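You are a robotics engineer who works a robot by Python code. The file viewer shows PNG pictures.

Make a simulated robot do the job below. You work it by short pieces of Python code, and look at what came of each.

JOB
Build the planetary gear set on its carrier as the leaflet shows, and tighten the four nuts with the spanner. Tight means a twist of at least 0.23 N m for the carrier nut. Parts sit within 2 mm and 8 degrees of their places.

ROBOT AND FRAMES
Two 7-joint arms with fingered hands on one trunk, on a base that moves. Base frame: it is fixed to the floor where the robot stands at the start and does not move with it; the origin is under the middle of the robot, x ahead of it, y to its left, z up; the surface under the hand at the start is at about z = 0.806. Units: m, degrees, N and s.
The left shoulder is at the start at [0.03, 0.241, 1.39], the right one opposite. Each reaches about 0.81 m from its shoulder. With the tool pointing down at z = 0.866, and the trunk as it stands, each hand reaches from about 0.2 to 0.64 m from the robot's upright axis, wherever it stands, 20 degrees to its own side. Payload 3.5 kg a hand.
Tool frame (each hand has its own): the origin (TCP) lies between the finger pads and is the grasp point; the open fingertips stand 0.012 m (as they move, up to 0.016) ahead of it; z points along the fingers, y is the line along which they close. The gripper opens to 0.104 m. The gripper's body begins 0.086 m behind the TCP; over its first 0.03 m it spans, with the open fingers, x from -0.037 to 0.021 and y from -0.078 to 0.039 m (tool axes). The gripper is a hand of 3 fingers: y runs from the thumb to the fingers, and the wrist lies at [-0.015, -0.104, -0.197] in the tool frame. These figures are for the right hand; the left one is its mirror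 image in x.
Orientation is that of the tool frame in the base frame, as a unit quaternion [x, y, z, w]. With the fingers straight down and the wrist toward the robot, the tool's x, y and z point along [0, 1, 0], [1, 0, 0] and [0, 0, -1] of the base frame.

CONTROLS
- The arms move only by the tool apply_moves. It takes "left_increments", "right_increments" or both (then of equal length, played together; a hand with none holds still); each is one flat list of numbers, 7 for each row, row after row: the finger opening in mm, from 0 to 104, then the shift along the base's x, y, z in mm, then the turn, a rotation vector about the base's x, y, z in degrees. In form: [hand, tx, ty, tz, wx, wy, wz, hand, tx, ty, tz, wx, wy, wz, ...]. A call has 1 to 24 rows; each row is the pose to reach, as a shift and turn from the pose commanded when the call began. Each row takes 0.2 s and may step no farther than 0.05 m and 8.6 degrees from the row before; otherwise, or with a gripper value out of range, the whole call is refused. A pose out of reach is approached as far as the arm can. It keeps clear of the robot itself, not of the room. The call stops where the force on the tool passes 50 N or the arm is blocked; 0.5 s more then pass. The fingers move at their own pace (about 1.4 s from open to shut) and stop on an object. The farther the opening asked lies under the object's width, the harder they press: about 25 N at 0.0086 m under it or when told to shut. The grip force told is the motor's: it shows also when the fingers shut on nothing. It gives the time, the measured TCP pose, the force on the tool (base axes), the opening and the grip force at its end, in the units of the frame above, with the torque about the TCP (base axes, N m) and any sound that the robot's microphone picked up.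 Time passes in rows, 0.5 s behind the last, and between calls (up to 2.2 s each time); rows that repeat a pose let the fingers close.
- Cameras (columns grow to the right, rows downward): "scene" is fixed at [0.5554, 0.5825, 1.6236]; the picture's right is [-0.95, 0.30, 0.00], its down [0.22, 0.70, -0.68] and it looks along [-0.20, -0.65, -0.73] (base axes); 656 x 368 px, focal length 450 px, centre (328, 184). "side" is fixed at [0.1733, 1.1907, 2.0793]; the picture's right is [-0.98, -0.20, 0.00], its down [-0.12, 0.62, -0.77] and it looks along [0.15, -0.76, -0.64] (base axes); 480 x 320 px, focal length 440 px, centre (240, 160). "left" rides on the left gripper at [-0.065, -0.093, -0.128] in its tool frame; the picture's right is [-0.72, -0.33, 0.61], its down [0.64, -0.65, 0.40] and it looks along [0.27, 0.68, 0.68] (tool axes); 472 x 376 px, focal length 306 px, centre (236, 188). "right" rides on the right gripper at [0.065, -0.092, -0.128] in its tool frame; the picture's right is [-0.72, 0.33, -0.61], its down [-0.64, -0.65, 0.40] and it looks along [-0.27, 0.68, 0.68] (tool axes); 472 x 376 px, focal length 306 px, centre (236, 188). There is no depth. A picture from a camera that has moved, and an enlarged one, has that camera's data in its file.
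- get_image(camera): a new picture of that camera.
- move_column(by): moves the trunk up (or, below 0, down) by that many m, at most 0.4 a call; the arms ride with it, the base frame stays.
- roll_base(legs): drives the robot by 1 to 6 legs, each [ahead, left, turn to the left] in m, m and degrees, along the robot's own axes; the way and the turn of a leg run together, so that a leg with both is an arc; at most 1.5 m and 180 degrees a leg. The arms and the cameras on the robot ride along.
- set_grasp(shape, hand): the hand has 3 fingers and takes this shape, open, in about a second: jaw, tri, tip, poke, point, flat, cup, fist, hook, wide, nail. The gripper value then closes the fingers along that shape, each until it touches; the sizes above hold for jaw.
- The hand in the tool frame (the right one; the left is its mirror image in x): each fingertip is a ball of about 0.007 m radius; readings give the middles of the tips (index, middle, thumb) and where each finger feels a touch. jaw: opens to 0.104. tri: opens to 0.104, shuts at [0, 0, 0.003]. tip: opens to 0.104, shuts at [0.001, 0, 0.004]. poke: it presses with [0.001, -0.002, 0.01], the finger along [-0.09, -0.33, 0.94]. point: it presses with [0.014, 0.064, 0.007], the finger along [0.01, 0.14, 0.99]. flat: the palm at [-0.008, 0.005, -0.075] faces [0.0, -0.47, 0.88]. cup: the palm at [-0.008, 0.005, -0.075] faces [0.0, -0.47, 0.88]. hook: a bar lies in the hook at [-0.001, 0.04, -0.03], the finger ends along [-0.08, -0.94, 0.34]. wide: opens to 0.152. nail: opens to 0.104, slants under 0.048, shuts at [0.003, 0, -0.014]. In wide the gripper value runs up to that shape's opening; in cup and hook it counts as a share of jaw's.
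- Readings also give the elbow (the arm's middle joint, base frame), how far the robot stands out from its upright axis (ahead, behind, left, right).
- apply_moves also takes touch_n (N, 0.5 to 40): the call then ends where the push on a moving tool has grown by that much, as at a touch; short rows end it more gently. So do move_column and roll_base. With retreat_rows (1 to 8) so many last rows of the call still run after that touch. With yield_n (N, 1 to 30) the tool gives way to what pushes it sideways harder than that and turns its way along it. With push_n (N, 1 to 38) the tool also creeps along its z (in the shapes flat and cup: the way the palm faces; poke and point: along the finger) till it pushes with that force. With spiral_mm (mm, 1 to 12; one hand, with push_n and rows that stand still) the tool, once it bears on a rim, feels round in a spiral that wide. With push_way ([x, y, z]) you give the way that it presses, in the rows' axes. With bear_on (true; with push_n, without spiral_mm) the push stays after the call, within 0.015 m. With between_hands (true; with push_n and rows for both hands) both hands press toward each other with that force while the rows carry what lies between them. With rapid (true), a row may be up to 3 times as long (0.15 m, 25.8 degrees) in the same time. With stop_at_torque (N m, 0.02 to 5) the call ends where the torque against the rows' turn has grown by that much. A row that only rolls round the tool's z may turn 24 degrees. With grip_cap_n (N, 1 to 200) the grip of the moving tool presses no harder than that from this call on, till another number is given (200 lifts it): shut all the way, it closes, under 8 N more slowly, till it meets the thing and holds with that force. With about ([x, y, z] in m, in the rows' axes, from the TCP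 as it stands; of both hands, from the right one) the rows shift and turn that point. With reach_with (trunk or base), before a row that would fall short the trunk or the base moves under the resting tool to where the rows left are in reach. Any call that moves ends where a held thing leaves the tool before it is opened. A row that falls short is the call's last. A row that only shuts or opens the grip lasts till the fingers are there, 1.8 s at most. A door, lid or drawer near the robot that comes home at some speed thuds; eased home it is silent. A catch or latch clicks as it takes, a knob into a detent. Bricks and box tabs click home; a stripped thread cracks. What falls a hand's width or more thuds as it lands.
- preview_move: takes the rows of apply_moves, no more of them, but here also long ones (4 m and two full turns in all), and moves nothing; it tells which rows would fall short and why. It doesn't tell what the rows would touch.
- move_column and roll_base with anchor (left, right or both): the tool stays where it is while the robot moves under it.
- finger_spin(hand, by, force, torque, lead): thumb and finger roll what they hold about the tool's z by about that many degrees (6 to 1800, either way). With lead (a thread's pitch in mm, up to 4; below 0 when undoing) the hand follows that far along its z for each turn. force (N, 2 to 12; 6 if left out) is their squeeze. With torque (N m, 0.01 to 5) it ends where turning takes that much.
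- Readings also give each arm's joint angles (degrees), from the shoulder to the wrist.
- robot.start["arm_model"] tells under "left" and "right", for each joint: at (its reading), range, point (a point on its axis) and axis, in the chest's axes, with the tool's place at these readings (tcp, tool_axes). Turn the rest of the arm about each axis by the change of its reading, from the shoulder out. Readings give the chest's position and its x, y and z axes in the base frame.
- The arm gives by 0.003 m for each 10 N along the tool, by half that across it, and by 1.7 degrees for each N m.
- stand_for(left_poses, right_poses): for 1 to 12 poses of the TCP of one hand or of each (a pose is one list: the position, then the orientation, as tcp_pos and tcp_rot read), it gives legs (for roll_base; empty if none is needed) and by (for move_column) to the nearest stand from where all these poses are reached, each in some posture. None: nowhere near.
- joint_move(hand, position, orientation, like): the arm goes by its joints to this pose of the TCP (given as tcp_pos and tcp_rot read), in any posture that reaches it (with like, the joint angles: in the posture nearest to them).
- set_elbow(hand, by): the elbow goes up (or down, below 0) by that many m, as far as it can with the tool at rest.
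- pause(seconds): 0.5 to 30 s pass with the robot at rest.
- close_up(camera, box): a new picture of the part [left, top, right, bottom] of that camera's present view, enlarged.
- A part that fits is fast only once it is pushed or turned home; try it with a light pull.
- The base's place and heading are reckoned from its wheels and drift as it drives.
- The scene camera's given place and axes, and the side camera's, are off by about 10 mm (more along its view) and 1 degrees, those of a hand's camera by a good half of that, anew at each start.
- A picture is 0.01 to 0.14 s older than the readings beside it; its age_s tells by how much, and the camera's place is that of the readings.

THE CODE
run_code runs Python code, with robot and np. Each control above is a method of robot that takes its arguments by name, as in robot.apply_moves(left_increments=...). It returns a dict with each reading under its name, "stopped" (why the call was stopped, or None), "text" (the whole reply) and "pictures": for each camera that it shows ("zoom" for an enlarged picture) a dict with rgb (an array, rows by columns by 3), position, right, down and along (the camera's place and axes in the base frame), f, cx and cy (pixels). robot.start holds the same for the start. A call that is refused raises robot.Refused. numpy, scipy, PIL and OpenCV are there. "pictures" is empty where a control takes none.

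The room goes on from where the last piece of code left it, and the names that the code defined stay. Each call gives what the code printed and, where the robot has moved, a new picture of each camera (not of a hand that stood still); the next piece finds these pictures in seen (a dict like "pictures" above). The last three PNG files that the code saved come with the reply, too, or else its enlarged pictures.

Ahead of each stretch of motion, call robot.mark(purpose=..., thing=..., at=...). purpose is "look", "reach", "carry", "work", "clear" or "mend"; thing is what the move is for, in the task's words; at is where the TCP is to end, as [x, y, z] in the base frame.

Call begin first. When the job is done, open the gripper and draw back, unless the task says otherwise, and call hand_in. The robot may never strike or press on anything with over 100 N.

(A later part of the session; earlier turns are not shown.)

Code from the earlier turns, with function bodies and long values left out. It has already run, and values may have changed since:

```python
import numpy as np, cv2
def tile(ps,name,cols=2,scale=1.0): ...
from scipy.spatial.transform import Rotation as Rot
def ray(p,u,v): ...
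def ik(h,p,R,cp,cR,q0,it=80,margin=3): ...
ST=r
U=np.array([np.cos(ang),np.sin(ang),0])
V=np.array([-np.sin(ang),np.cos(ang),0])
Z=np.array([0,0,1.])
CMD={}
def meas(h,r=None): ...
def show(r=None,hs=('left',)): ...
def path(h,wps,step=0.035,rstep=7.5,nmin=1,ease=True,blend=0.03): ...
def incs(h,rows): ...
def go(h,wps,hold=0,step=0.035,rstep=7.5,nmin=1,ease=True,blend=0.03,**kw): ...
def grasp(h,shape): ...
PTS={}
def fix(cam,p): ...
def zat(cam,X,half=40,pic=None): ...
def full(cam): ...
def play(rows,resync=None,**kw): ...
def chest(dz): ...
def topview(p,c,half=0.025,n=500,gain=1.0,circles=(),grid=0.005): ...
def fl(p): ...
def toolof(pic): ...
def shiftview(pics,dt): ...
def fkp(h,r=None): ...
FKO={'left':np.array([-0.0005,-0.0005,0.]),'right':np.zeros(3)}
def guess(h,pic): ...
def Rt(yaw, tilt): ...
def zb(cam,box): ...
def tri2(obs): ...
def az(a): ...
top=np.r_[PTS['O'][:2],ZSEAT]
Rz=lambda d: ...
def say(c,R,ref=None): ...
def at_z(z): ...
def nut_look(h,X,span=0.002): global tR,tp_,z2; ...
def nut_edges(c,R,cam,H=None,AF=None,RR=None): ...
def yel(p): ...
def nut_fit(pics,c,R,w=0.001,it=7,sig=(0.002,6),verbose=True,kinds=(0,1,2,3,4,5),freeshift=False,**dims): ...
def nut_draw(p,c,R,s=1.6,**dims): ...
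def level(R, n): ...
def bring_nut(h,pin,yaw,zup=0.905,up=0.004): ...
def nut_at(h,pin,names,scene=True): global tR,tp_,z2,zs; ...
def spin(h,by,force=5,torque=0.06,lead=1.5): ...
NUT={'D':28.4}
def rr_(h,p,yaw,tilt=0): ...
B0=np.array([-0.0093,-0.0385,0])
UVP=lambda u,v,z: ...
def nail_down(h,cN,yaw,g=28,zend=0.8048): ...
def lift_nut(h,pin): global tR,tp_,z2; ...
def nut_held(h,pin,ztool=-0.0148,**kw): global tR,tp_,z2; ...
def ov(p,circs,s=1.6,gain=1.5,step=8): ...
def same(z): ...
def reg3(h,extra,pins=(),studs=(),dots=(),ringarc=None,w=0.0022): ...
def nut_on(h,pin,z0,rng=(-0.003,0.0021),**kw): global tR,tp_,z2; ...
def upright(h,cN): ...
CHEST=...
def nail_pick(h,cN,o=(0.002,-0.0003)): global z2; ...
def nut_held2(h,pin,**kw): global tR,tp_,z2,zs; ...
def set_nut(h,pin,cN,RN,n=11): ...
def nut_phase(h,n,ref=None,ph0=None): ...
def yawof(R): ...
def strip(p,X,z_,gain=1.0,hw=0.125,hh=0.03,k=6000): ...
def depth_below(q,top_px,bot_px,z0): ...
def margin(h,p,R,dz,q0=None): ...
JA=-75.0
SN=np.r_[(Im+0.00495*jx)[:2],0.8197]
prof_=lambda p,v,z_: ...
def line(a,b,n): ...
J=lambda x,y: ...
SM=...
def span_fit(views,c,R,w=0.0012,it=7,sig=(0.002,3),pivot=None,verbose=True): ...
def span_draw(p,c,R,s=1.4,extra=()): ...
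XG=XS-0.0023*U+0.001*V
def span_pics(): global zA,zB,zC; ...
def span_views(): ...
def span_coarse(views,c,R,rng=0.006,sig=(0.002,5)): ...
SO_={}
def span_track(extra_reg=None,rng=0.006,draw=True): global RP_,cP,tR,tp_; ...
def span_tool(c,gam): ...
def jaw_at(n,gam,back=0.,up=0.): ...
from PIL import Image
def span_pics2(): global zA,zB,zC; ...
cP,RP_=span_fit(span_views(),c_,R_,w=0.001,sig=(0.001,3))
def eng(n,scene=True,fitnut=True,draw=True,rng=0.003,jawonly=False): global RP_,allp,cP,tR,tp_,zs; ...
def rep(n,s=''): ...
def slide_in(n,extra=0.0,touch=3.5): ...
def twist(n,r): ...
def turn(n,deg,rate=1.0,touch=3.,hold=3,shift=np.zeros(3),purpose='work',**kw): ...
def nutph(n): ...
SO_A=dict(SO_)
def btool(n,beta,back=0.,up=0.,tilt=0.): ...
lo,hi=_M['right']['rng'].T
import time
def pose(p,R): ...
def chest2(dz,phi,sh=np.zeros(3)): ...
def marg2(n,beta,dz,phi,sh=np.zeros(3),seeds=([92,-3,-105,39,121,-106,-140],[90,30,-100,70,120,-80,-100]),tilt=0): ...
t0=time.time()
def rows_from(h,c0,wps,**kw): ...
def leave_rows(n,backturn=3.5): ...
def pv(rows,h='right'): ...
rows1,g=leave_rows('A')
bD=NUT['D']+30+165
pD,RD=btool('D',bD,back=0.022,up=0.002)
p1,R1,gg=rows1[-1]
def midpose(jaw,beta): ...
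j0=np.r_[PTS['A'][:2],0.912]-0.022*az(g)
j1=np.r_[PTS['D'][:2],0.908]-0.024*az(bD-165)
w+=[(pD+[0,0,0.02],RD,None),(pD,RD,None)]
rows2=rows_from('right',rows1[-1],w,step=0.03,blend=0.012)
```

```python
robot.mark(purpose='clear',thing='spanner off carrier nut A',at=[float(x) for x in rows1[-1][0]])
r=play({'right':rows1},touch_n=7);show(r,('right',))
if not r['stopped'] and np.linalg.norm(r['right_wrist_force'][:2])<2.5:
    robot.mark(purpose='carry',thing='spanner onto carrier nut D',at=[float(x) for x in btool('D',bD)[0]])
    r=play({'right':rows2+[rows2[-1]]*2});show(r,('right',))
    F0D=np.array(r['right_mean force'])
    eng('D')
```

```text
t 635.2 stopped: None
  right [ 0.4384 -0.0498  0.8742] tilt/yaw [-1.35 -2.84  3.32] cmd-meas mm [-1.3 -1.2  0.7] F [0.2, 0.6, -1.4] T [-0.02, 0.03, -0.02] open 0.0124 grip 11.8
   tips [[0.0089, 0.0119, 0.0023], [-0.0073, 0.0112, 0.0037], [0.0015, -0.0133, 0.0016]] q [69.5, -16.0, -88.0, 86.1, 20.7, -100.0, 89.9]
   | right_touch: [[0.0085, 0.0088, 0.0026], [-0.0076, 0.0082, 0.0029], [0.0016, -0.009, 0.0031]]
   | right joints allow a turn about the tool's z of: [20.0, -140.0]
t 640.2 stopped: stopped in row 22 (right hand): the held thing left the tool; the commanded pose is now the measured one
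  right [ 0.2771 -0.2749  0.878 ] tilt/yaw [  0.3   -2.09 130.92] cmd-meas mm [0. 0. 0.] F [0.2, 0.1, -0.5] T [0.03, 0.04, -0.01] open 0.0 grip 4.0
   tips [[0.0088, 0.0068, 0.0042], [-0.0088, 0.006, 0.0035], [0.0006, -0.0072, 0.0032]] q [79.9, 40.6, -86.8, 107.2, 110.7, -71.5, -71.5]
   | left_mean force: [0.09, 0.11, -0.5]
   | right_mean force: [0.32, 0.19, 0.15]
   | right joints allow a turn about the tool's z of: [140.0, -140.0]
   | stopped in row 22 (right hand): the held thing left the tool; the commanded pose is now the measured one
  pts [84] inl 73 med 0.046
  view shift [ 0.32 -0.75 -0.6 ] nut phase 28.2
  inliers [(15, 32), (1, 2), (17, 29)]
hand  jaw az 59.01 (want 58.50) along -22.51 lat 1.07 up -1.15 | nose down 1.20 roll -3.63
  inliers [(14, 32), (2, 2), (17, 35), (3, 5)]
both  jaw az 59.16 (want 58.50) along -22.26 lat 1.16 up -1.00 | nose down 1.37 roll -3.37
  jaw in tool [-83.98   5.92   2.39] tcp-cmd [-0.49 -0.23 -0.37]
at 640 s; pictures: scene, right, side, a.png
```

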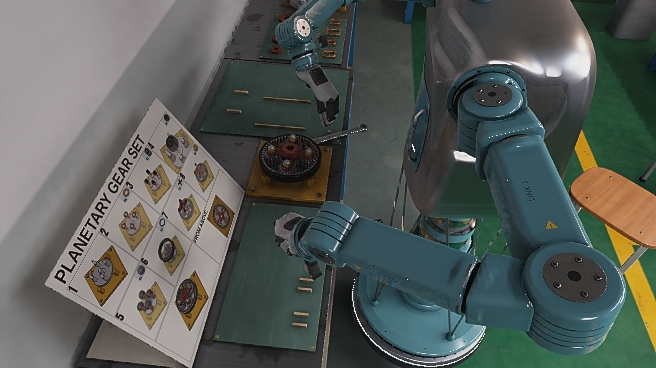

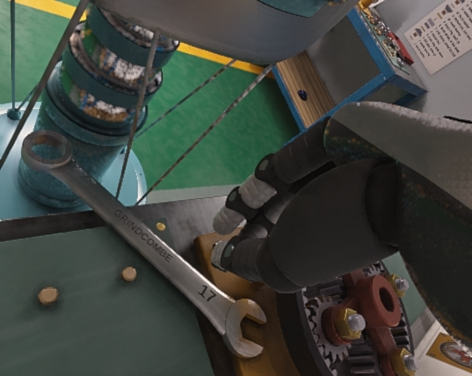

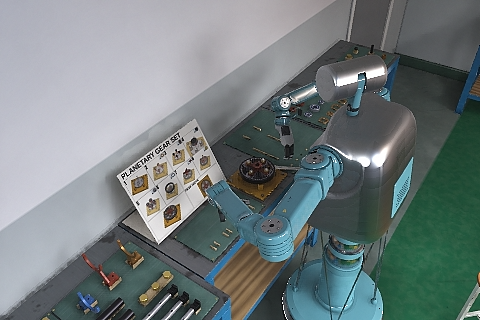

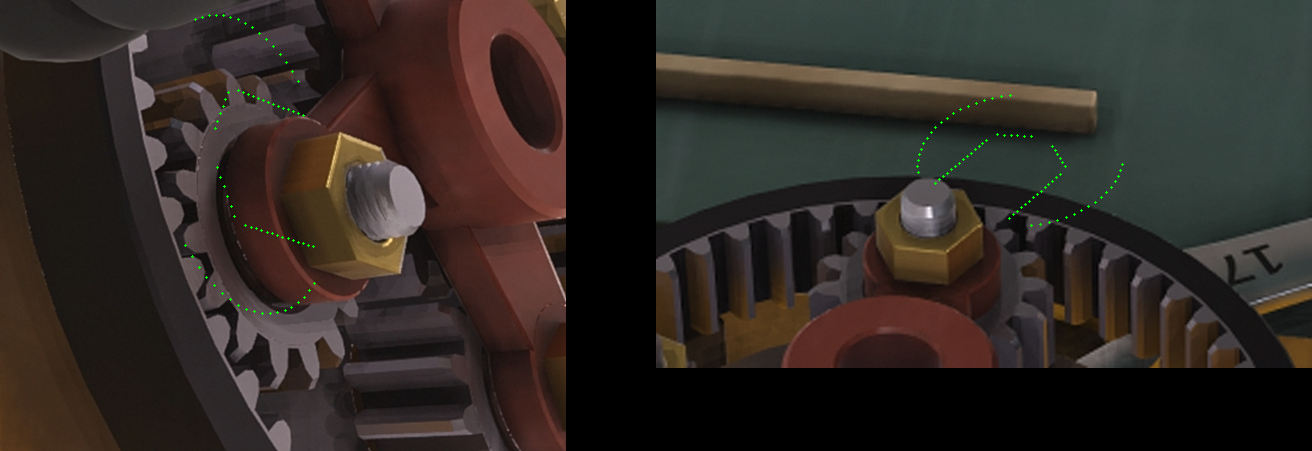

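```python
print(ST['text'])
SO_=dict(SO_A)
pr=robot.get_image(camera='right')['pictures']['right']
Image.fromarray(pr['rgb']).resize((1180,940),Image.LANCZOS).save('a.png')
z1=zb('scene',[280,100,390,162]);Image.fromarray(z1['rgb']).resize((1312,736),Image.LANCZOS).save('b.png')
z2=zb('side',[235,140,320,197]);Image.fromarray(z2['rgb']).resize((960,640),Image.LANCZOS).save('c.png')
```

```text
clock: 640.2
left_tcp_pos: [0.4659, 0.145, 0.9313]
left_tcp_rot: [0.983, 0.183, 0.004, -0.001]
left_wrist_force: [0.0, 0.4, 0.2]
left_mean force: [0.09, 0.11, -0.5]
left_ft_torque: [0.02, 0.04, 0.03]
left_opening: 0.0499
left_finger_force: 0.0
left_shape: nail
left_fingertips: [[-0.001, 0.031, -0.0134], [0.0087, -0.0032, -0.0468], [-0.0001, -0.0318, -0.0123]]
left_joint angles: [85.1, 102.2, -89.7, 128.5, 99.2, -43.5, -25.9]
left_elbow: [0.247, 0.4406, 1.1871]
right_tcp_pos: [0.2771, -0.2749, 0.878]
right_tcp_rot: [-0.148, 0.989, 0.014, -0.012]
right_wrist_force: [0.2, 0.1, -0.5]
right_mean force: [0.32, 0.19, 0.15]
right_ft_torque: [0.03, 0.04, -0.01]
right_opening: 0.0
right_finger_force: 4.0
right_shape: tri
right_fingertips: [[0.0088, 0.0068, 0.0042], [-0.0088, 0.006, 0.0035], [0.0006, -0.0072, 0.0032]]
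right_joint angles: [79.9, 40.6, -86.8, 107.2, 110.7, -71.5, -71.5]
right_elbow: [0.1027, -0.5453, 1.0991]
right joints allow a turn about the tool's z of: [140.0, -140.0]
trunk travel left (down, up): [-0.276, 0.479]
robot x, y, heading: [-0.0093, -0.0385, -23.9]
stands out: [0.503, 0.24, 0.603, 0.477]
chest position: [0.0392, -0.0606, 1.1815]
chest axes: [[0.9037, -0.4019, -0.1478], [0.4064, 0.9137, 0.0], [0.1351, -0.0601, 0.989]]
stopped in row 22 (right hand): the held thing left the tool; the commanded pose is now the measured one
at 640 s; pictures: a.png, b.png, c.png
```

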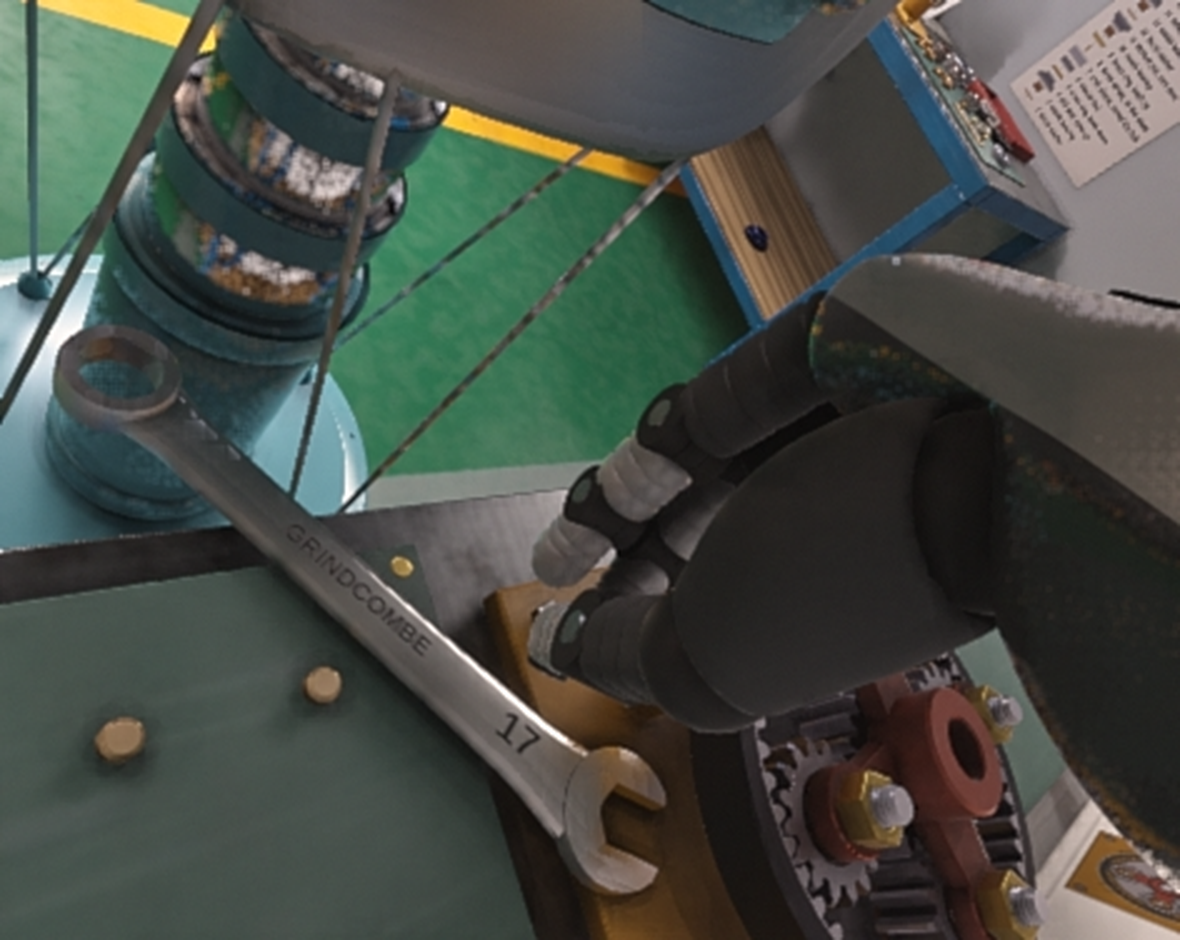

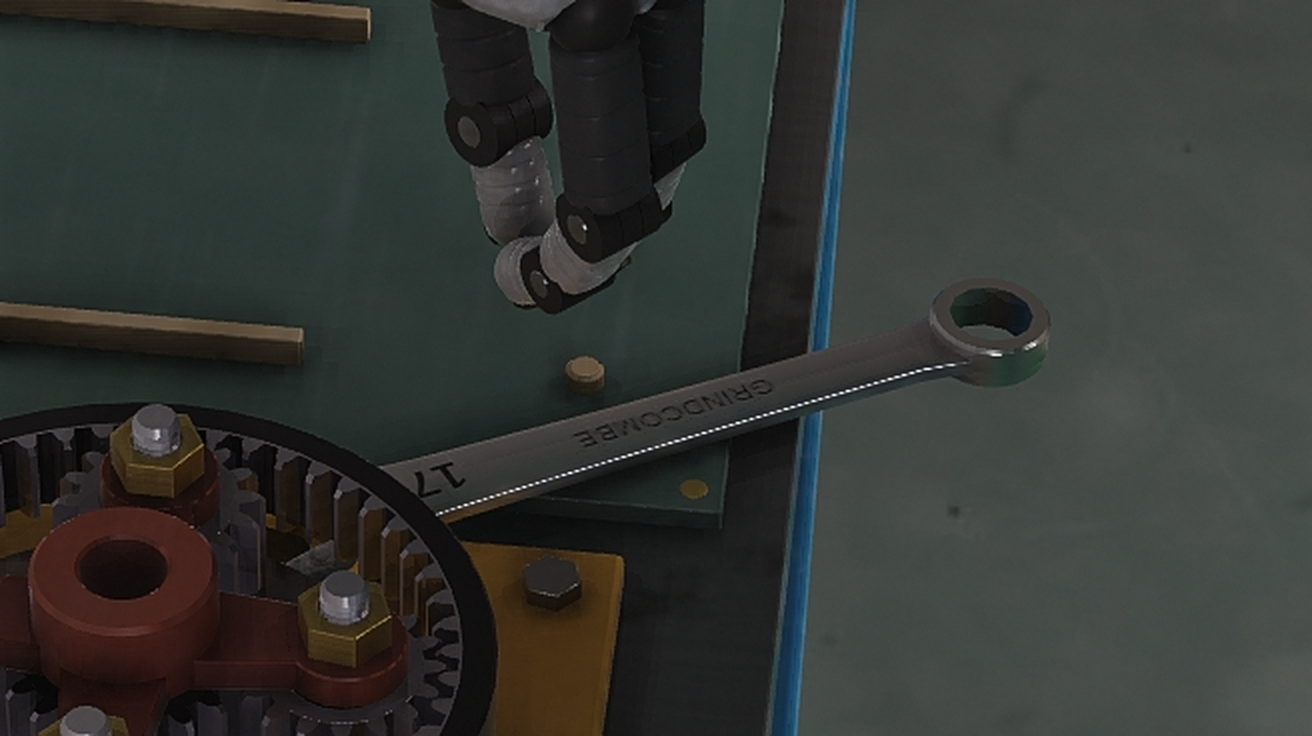

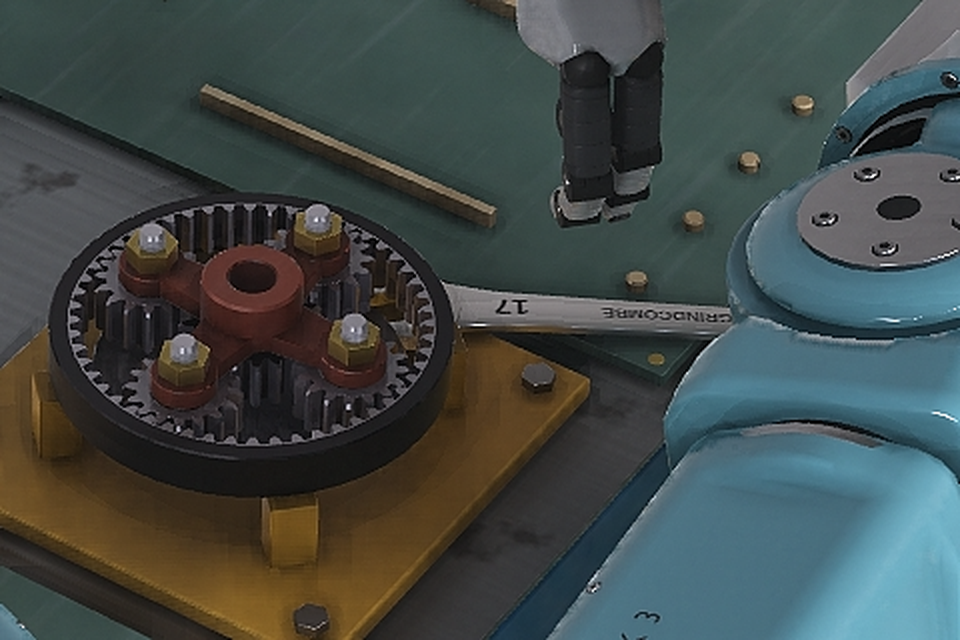

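```python
print(CMD['right'])
E=np.array([a for a,b in SM['edge']]);print((np.c_[E@U,E@V,E[:,2]]*1e3).round(1))
E=np.array([a for a,b in SM['ring']]);print((np.c_[E@U,E@V,E[:,2]]*1e3).round(1)[::4])
print(((XG-SN)@U*1e3,(XG-SN)@V*1e3,(XG-SN)[2]*1e3))
```

```text
{'p': array([ 0.2771, -0.2749,  0.878 ]), 'R': Rotation.from_matrix(array([[-0.9559, -0.2923, -0.0279],
                            [-0.293 ,  0.9558,  0.0241],
                            [ 0.0196,  0.0312, -0.9993]])), 'g': np.float64(0.0)}
[[  6.5 144.5  -1.2]
 [  6.5 141.7  -1.2]
 [  6.5 138.9  -1.2]
 [  6.5 136.1  -1.2]
 [  6.5 133.2  -1.2]
 [  6.4 130.4  -1.2]
 [  6.4 127.6  -1.2]
 [  6.4 124.7  -1.2]
 [  6.4 121.9  -1.2]
 [  6.4 119.1  -1.2]
 [  6.4 116.3  -1.2]
 [  6.4 113.4  -1.2]
 [  6.3 110.6  -1.2]
 [  6.3 107.8  -1.2]
 [  6.3 105.   -1.2]
 [  6.3 102.1  -1.2]]
[[  6.1 173.9   2.3]
 [ 10.2 177.6   2.3]
 [ 12.5 182.7   2.3]
 [ 12.5 188.3   2.3]
 [ 10.2 193.4   2.3]
 [  6.1 197.1   2.3]
 [  0.8 198.8   2.3]
 [ -4.7 198.3   2.3]
 [ -4.1 194.3   2.3]
 [ -7.4 192.1   2.3]
 [ -9.5 188.8   2.3]
 [-10.  184.9   2.3]
 [ -8.9 181.1   2.3]
 [ -6.4 178.1   2.3]
 [ -2.9 176.4   2.3]]
(np.float64(-2.1418949012393624), np.float64(85.83019430365259), np.float64(-3.2999999999999696))
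at 640 s; pictures: none, as the robot has not moved
```

```python
def uv(X): X=np.array(X)-np.r_[B0[:2],0];return np.array([X@U,X@V,X[2]]).round(4)
hp=full('right');hA=zb('right',[5,115,115,203]);hB=zb('right',[70,170,210,282]);hC=zb('right',[195,280,315,376]);hD=zb('right',[290,255,440,376])
for e in(hA,hB,hC,hD):
    for k in('position','right','down','along'): e[k]=hp[k]
hs_=[hp,hA,hB,hC,hD];shiftview(hs_,guess('right',hp)-toolof(hp)[0])
tpH,tRH=reg3('right',hs_,studs=['D'],dots=['dotR_nl'])
print(tpH,meas('right')[0])
s1=zb('scene',[325,112,375,140]);s2=zb('scene',[295,125,345,153])
def onz(p,u,v,z):
    o,d=ray(fix(p['cam'],p),u,v);return o+d*(z-o[2])/d[2]
ringc,e_=tri2([(hp,117/2.5,373/2.5),(z1,990/2,313/2)]);print(uv(ringc),e_)
jawc=onz(hp,628/2.5,822/2.5,0.819);print(uv(jawc),np.linalg.norm(jawc-ringc))
d=ringc-jawc;be=np.degrees(np.arctan2(d@V,d@U))%360;print(be)
pit=np.degrees(np.arcsin((d[2]-0.0023)/np.linalg.norm(d)))
R0_=Rot.from_rotvec(az(be-90)*np.radians(pit))*Rz(be-90)
vw=[(hA,['ring']),(hB,['edge']),(hC,['jaw','head']),(s1,['ring']),(s2,['edge'])]
cF,RF=span_coarse(vw,jawc,R0_,rng=0.004)
cF,RF=span_fit(vw,cF,RF,w=0.0012,sig=(0.002,4));say(cF,RF,top)
tile([span_draw(z,cF,RF,1.1) for z in(hA,hB,hC)],'a.png',cols=3)
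tile([span_draw(z,cF,RF,1.1) for z in(s1,s2)],'b.png',cols=2)
for s in(0,60,86,100,110,120,130,140,150,160,186): print(s,uv(cF+RF.apply(s*1e-3*V-0.0033*Z)))
sv=full('scene');zz=zb('scene',[215,75,375,165])
Image.fromarray(topview(zz,UVP(0.43,-0.15,0.806),half=0.17,n=1020,gain=1.5,grid=0.01)).save('c.png')
```

```text
assembly seen at [0.03 1.15 0.57] [ 0.   -0.02  0.01] [(0.7, 0.03), (0.9, -0.02)]
true tcp [ 0.2763 -0.2755  0.8777] cmd-true mm [0.84 0.62 0.3 ]
[ 0.2763 -0.2755  0.8777] [ 0.2771 -0.2749  0.878 ]
[ 0.2581 -0.1645  0.8103] [array([-0.3, -0.5]), array([-0.5,  0.4])]
[ 0.4113 -0.0608  0.819 ] 0.1851879254357261
214.12495762299994
  inliers [(36, 56), (15, 15), (39, 53), (36, 42), (8, 8)]
c [ 0.3422 -0.2589  0.8164] off u,v -18.43 -81.65 tilt [-1.11 -2.51] yaw 124.09
0 [ 0.4108 -0.059   0.8131]
60 [ 0.3611 -0.0925  0.8107]
86 [ 0.3396 -0.1071  0.8097]
100 [ 0.328  -0.1149  0.8091]
110 [ 0.3197 -0.1205  0.8087]
120 [ 0.3114 -0.1261  0.8083]
130 [ 0.3031 -0.1317  0.8079]
140 [ 0.2948 -0.1372  0.8075]
150 [ 0.2866 -0.1428  0.8071]
160 [ 0.2783 -0.1484  0.8067]
186 [ 0.2567 -0.163   0.8056]
at 640 s; pictures: a.png, b.png, c.png
```

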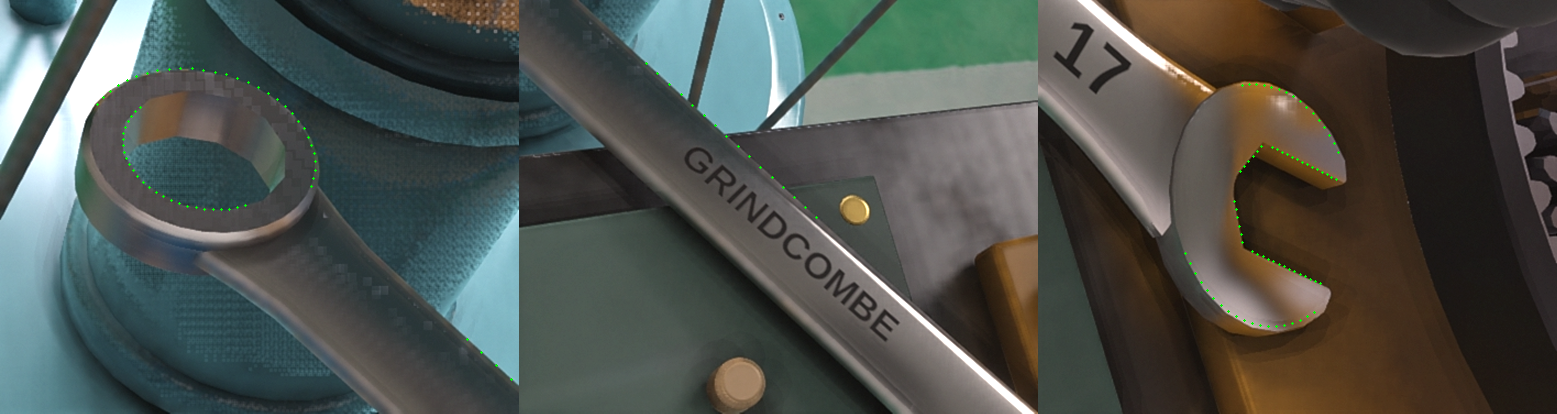

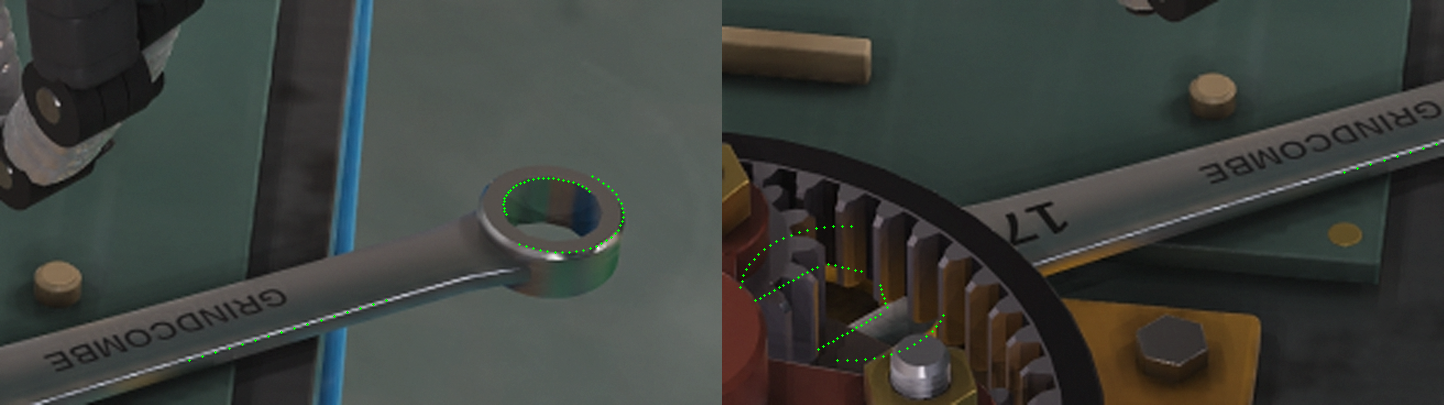

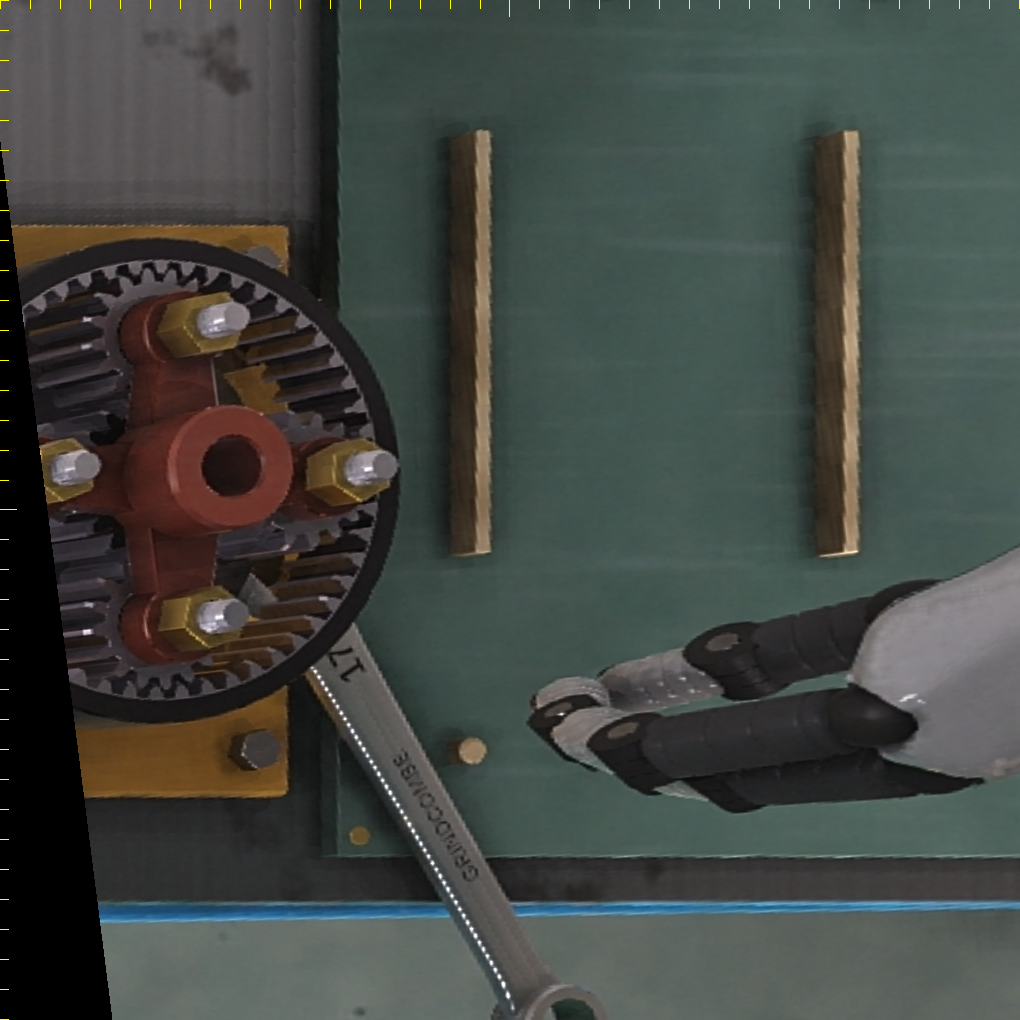

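```python
import linecache,types
print('handle middle in tool, last estimate',((SO_A['o']+SO_A['R'].apply(XG-SN))*1e3).round(2))
fs=[k for k,v in globals().items() if isinstance(v,types.FunctionType) and v.__module__==go.__module__];print(fs)
hits=[]
for k,v in list(linecache.cache.items()):
    try: src=''.join(v[2])
    except Exception: continue
    if 'nail' in src and 'robot.' in src and len(src)<6000: hits.append((k,src))
print([h[0] for h in hits])
for k,s in hits[:12]:
    if 'set_grasp' in s or 'push_n' in s: print('#####',k);print(s[:1500])
```

```text
handle middle in tool, last estimate [ 0.53 -0.8   4.4 ]
['save', 'zoom', 'tile', 'ray', 'onz', 'proj', 'pix', 'add', 'tri', 'Rdown', 'pose', 'rotm', 'fk', 'ik', 'uv', 'RB', 'meas', 'upd', 'show', 'path', 'incs', 'play', 'go', 'prev', 'grasp', 'camR', 'vkey', 'campose', 'fix', 'bundle', 'zat', 'full', '_play', 'mark_pts', 'chest', 'reach', 'sync', 'samp', 'topview', 'fitc', 'addc', 'tipsw', 'ballov', 'fl', 'zb', 'logm', 'toolof', 'basis', 'drawc', 'big', 'fit3', 'link', 'csync', 'edge_score', 'findc', 'shiftview', 'register', 'regcar', 'tipov', 'addf', 'vpic', 'carry', 'wfit', 'wscene', 'regmat', 'azim', 'far', 'near', 'feat', 'fkp', 'fsync', 'guess', 'search3', 'wcircs', 'wfit2', 'az', 'prof', 'travel', 'pick_washer', 'close_lift', 'wfit1', 'wjoint', 'nudge', 'off_pin', 'release_washer', 'Rt', 'cscene', 'cfit_hand', 'hang', 'ccircs', 'heldfit', 'cage_at', 'let_go', 'pick_cage', 'bring_cage', 'seat_cage', 'grip_cage', 'gear_outline', 'gear_pts', 'inarc', 'gear_score', 'gear_fit', 'gear_view', 'gear_at', 'seat_gear', 'gapyaw', 'reach_planet', 'grip_planet', 'want_phase', 'bring_planet', 'sun_phase', 'ring_pts', 'ring_score', 'ring_phase', 'ring_view', 'tri2', 'ringposes', 'ringpics', 'ring_in', 'ring_rows', 'ring_go',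 'Rz', 'ring_state', 'ring_fix', 'hexpts', 'hex_score', 'hex_fit', 'hex_view', 'pad', 'spider_fit', 'rigid_fit', 'spider_model', 'say', 'spider_state', 'at_z', 'spider_model2', 'nut_look', 'nail_pick', 'nut_edges', 'yel', 'nut_fit', 'nut_draw', 'level', 'bring_nut', 'nut_at', 'set_nut', 'nut_on', 'spin', 'rr_', 'UVP', 'nail_down', 'lift_nut', 'reg2', 'nut_held', 'ov', 'same', 'reg3', 'upright', 'footprint', 'nut_held2', 'nut_phase', 'yawof', 'strip', 'depth_below', 'margin', 'prof_', 'line', 'J', 'span_fit', 'span_draw', 'span_pics', 'span_views', 'span_coarse', 'span_track', 'span_tool', 'jaw_at', 'f', 'span_pics2', 'eng', 'rep', 'slide_in', 'twist', 'turn', 'nutph', 'btool', 'chest2', 'marg2', 'rows_from', 'leave_rows', 'pv', 'midpose']
['code20', 'code41', 'code136', 'code150', 'code151', 'code203']
##### code203

import linecache,types
print('handle middle in tool, last estimate',((SO_A['o']+SO_A['R'].apply(XG-SN))*1e3).round(2))
fs=[k for k,v in globals().items() if isinstance(v,types.FunctionType) and v.__module__==go.__module__];print(fs)
hits=[]
for k,v in list(linecache.cache.items()):
    try: src=''.join(v[2])
    except Exception: continue
    if 'nail' in src and 'robot.' in src and len(src)<6000: hits.append((k,src))
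print([h[0] for h in hits])
for k,s in hits[:12]:
    if 'set_grasp' in s or 'push_n' in s: print('#####',k);print(s[:1500])
at 640 s; pictures: none, as the robot has not moved
```

```python
XP=cF+RF.apply(XG-SN);yawP=yawof(RF);print(uv(XP),yawP)
robot.mark(purpose='mend',thing='dropped spanner',at=fl(np.r_[XP[:2],0.804]))
grasp('right','nail')
CMD['right'].update(p=tpH.copy(),R=tRH)
Rn=Rt(yawP,0);tgt=np.r_[XP[:2],0.826]-Rn.apply([0.0028,-0.0006,0])
w=[(np.r_[tgt[:2]*0.7+tpH[:2]*0.3,0.855],Rn,40),(tgt,Rn,24)]
print(pv(path('right',w+[(tgt-[0,0,0.022],Rn,24)],step=0.012,blend=0.01)))
r=go('right',w,step=0.012,blend=0.01,hold=1,grip_cap_n=200);show(r,('right',))
hp=full('right');Image.fromarray(hp['rgb']).resize((1180,940),Image.LANCZOS).save('a.png')
```

```text
[ 0.3409 -0.1087  0.8096] 124.08728759334657
every row is in reach
right fingertips at the last pose, as now bent (base frame): [[0.25, -0.218, 0.801], [0.271, -0.278, 0.849], [0.271, -0.331, 0.802]]
t 643.4 stopped: None
  right [ 0.2608 -0.274   0.8266] tilt/yaw [ -0.11  -0.2  124.  ] cmd-meas mm [ 0.2 -0.9 -0.6] F [-2.0, -0.2, 0.0] T [0.01, -0.02, 0.04] open 0.0244 grip 0.0
   tips [[0.0032, 0.0158, -0.0149], [-0.0087, -0.0045, -0.0488], [0.0018, -0.0194, -0.0156]] q [73.6, 43.7, -89.7, 110.3, 101.6, -62.3, -67.2]
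   | right joints allow a turn about the tool's z of: [140.0, -160.0]
at 643 s; pictures: scene, right, side, a.png
```

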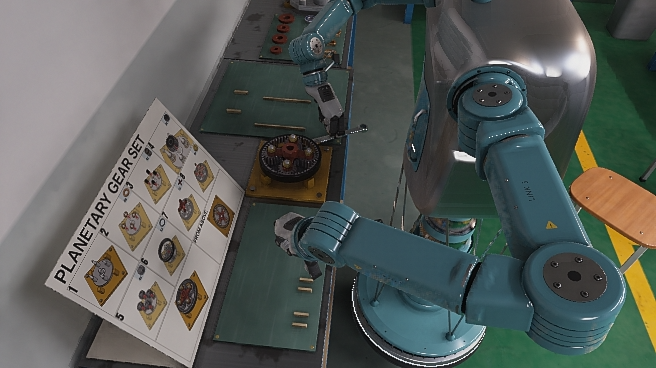

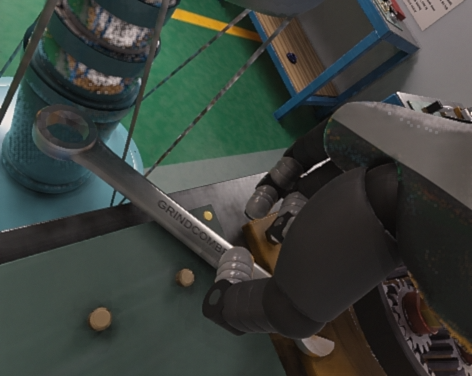

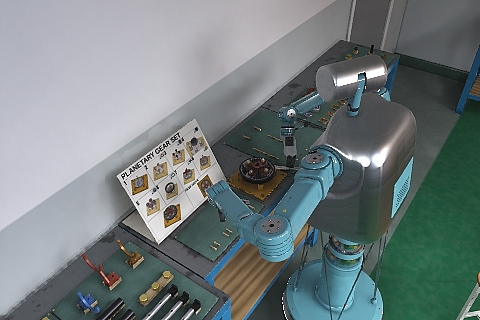

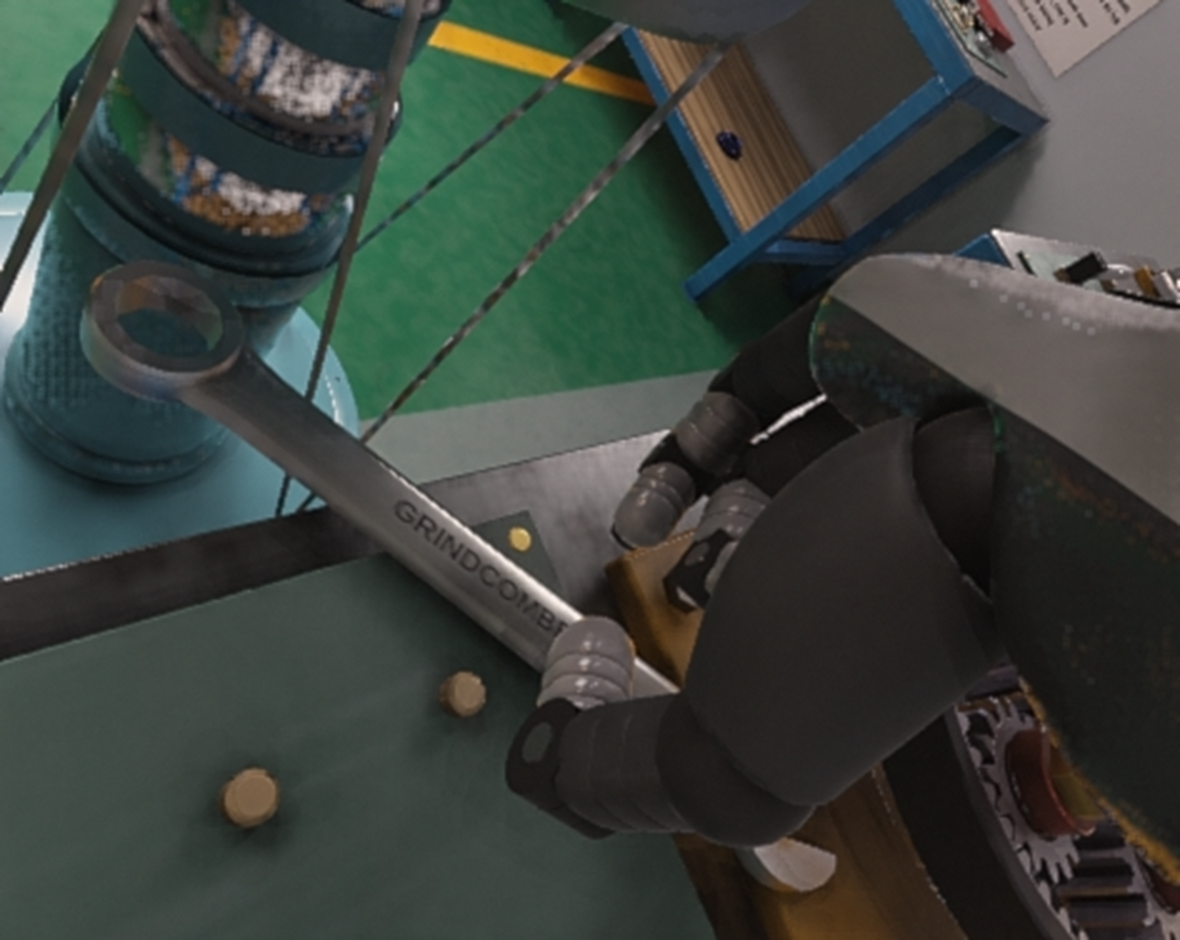

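```python
hA=zb('right',[15,90,125,178]);hB=zb('right',[100,160,240,272]);hC=zb('right',[260,290,368,376])
for e in(hA,hB,hC):
    for k in('position','right','down','along'): e[k]=hp[k]
hs_=[hp,hA,hB,hC];shiftview(hs_,guess('right',hp)-toolof(hp)[0])
tpH,tRH=reg3('right',hs_,dots=['dotR_nl'])
vw=[(hA,['ring']),(hB,['edge']),(s1,['ring']),(s2,['edge'])]
c2,R2=span_coarse(vw[:1],cF,RF,rng=0.003,sig=(0.002,1))
c2,R2=span_fit(vw,c2,R2,w=0.0012,sig=(0.001,0.7));say(c2,R2,cF)
XP2=c2+R2.apply(XG-SN);print(uv(XP),uv(XP2),'in tool',(tRH.inv().apply(XP2-tpH)*1e3).round(1))
tile([span_draw(z,c2,R2,1.1) for z in(hA,hB,hC)],'a.png',cols=3)
Image.fromarray(topview(hB,XP2+[0,0,0.002]+0.012*az(214),half=0.03,n=720,gain=1.5,circles=[(XP2,0.0065),(XP2+0.02*az(yawof(R2)+90),0.0065),(XP2+0.035*az(yawof(R2)+90),0.0065)])).save('b.png')
```

```text
assembly seen at [  4.26  21.19 -22.78] [0.01 0.   0.  ] [(0.8, -0.01)]
true tcp [ 0.2566 -0.2947  0.8496] cmd-true mm [  4.4   19.79 -23.61]
  inliers [(9, 14), (8, 8), (7, 8), (7, 7)]
c [ 0.3399 -0.2598  0.815 ] off u,v -1.83 -1.71 tilt [-1.34 -1.64] yaw 124.29
[ 0.3409 -0.1087  0.8096] [ 0.3393 -0.1108  0.8087] in tool [-2.6 17.1 41.1]
at 643 s; pictures: a.png, b.png
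```

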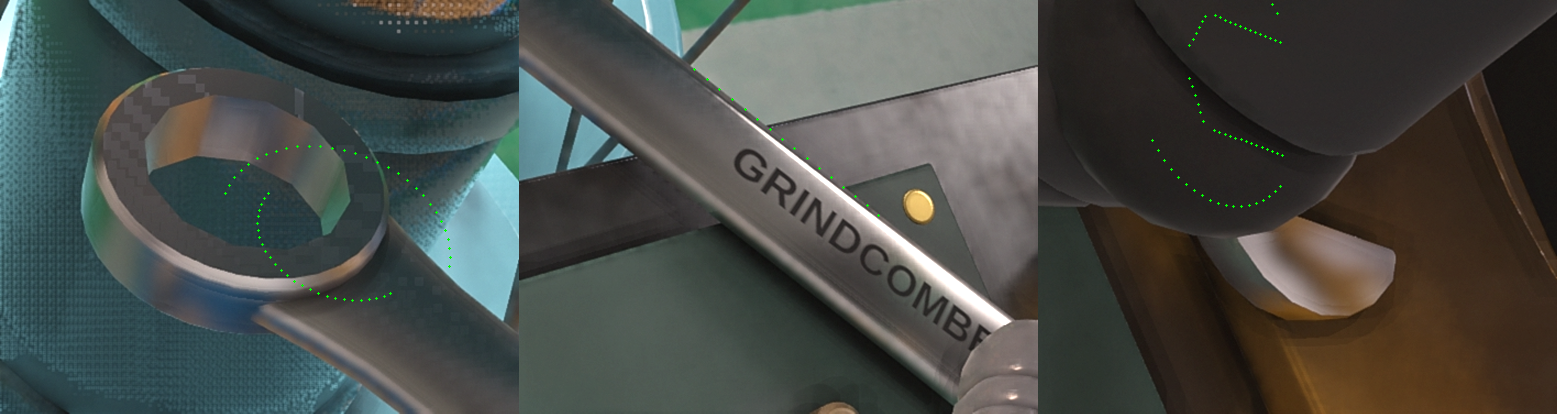

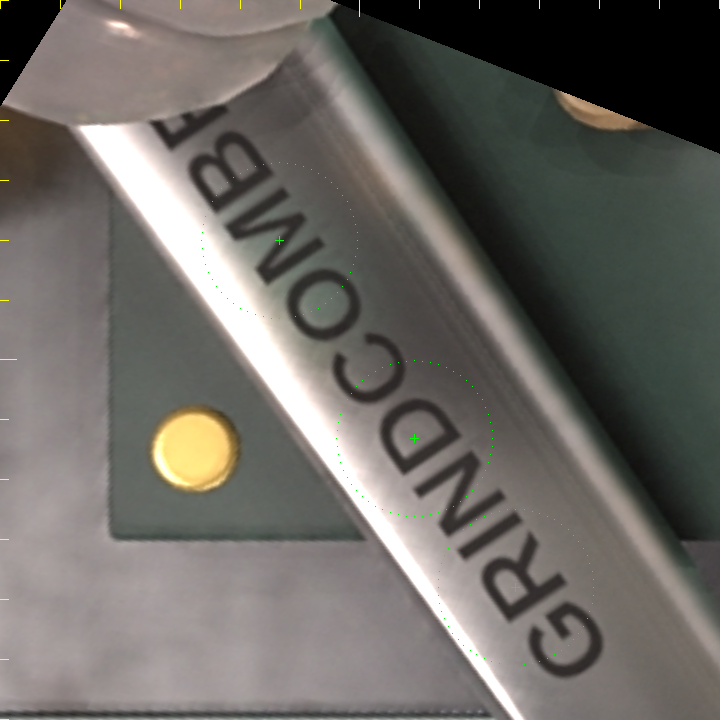

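```python
d=tpH-(0.2*(fkp('right')+FKO['right'])+0.8*meas('right')[0])
rayd=PTS['dotR_nl']-fix('right',hB)['position'];rayd/=np.linalg.norm(rayd)
shiftview(hs_,-rayd*(d@rayd));tpH,tRH=toolof(hp);print(tpH,meas('right')[0],fkp('right')+FKO['right'])
c2,R2=span_coarse(vw[:1],cF,RF,rng=0.003,sig=(0.002,1))
c2,R2=span_fit(vw,c2,R2,w=0.0012,sig=(0.001,0.7));say(c2,R2,cF)
XP2=c2+R2.apply(XG-SN);print(uv(XP),uv(XP2),'in tool',(tRH.inv().apply(XP2-tpH)*1e3).round(1))
tile([span_draw(z,c2,R2,1.1) for z in(hA,hB,hC)],'a.png',cols=3)
Image.fromarray(topview(hB,XP2+[0,0,0.002]+0.012*az(214),half=0.03,n=720,gain=1.5,circles=[(XP2,0.0065),(XP2+0.02*az(yawof(R2)+90),0.0065),(XP2+0.035*az(yawof(R2)+90),0.0065)])).save('b.png')
```

```text
[ 0.261  -0.2751  0.826 ] [ 0.2608 -0.274   0.8266] [ 0.2616 -0.2734  0.8283]
  inliers [(40, 51), (8, 12), (30, 40), (8, 8)]
c [ 0.3421 -0.2601  0.8153] off u,v 0.4 -1.15 tilt [-1.62 -1.23] yaw 123.77
[ 0.3409 -0.1087  0.8096] [ 0.3411 -0.1096  0.8089] in tool [ 3.2 -1.4 17. ]
at 643 s; pictures: a.png, b.png
```

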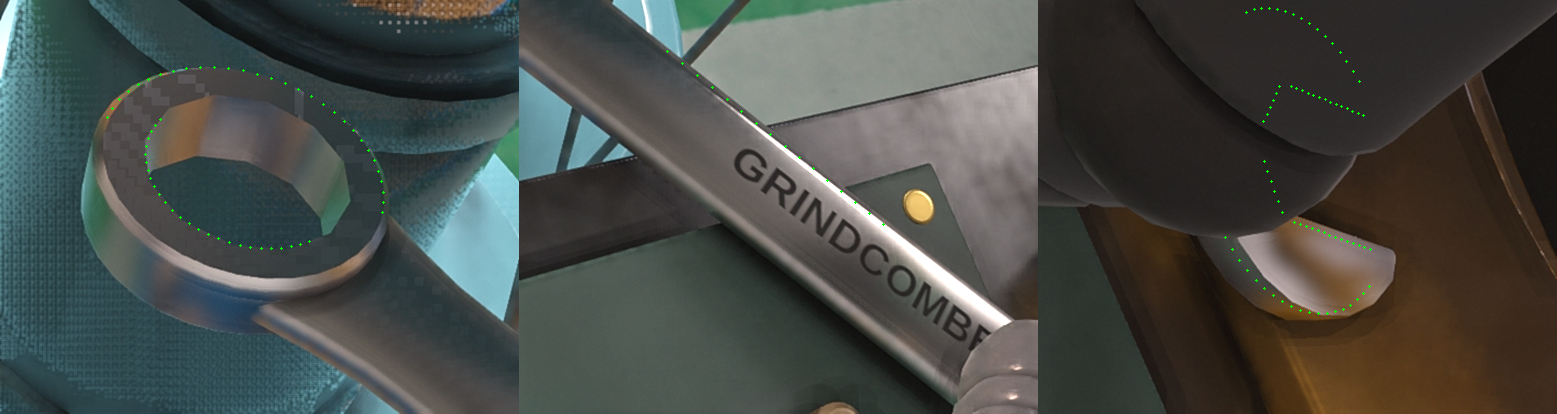

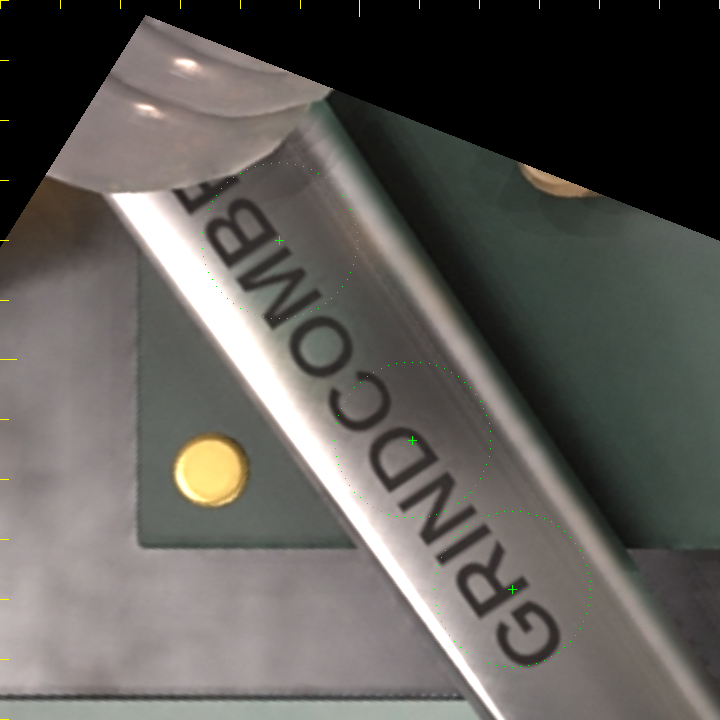

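```python
CMD['right'].update(p=tpH.copy(),R=tRH)
XC=XP2+0.002*az(214)+0.0009*az(124)
Rn=Rt(124,0);tgt=np.r_[XC[:2],0.8048]-Rn.apply([0.0028,-0.0008,0])
robot.mark(purpose='mend',thing='dropped spanner',at=fl(tgt))
r=go('right',[(tgt+[0,0,0.012],Rn,28),(tgt,Rn,28)],step=0.007,blend=0.004,hold=1);show(r,('right',))
r=play({'right':[(CMD['right']['p']-[0,0,0.0015],Rn,28)]*4},push_n=3);show(r,('right',))
Image.fromarray(zb('right',[130,150,300,286])['rgb']).resize((944,752),Image.LANCZOS).save('a.png')
Image.fromarray(zat('scene',XC,22)['rgb']).resize((984,552),Image.LANCZOS).save('b.png')
```

```text
t 644.8 stopped: None
  right [ 0.2582 -0.2739  0.805 ] tilt/yaw [  0.26  -0.01 124.11] cmd-meas mm [ 0.4 -1.2 -0.2] F [0.1, 0.0, 0.4] T [0.02, 0.0, 0.01] open 0.0279 grip 0.0
   tips [[0.0022, 0.0212, -0.0139], [-0.0086, -0.0041, -0.047], [0.0021, -0.0222, -0.0148]] q [71.5, 43.1, -90.6, 108.6, 99.7, -61.1, -68.5]
   | right joints allow a turn about the tool's z of: [140.0, -190.0]
t 646.0 stopped: None
  right [ 0.2588 -0.2741  0.8022] tilt/yaw [  0.37   0.19 124.11] cmd-meas mm [0. 0. 0.] F [-1.2, -0.7, 4.0] T [-0.1, 0.02, -0.06] open 0.0279 grip 0.1
   tips [[0.0022, 0.0212, -0.0139], [-0.0086, -0.0041, -0.047], [0.0021, -0.0222, -0.0148]] q [71.3, 43.0, -90.7, 108.3, 99.4, -61.0, -68.6]
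   | left_mean force: [-0.15, 0.33, 0.13]
   | right_mean force: [-0.27, -0.42, 3.26]
   | right_touch: [-, -, [0.0041, -0.0237, -0.0076]]
   | right joints allow a turn about the tool's z of: [170.0, -190.0]
at 646 s; pictures: scene, right, side, a.png, b.png
```

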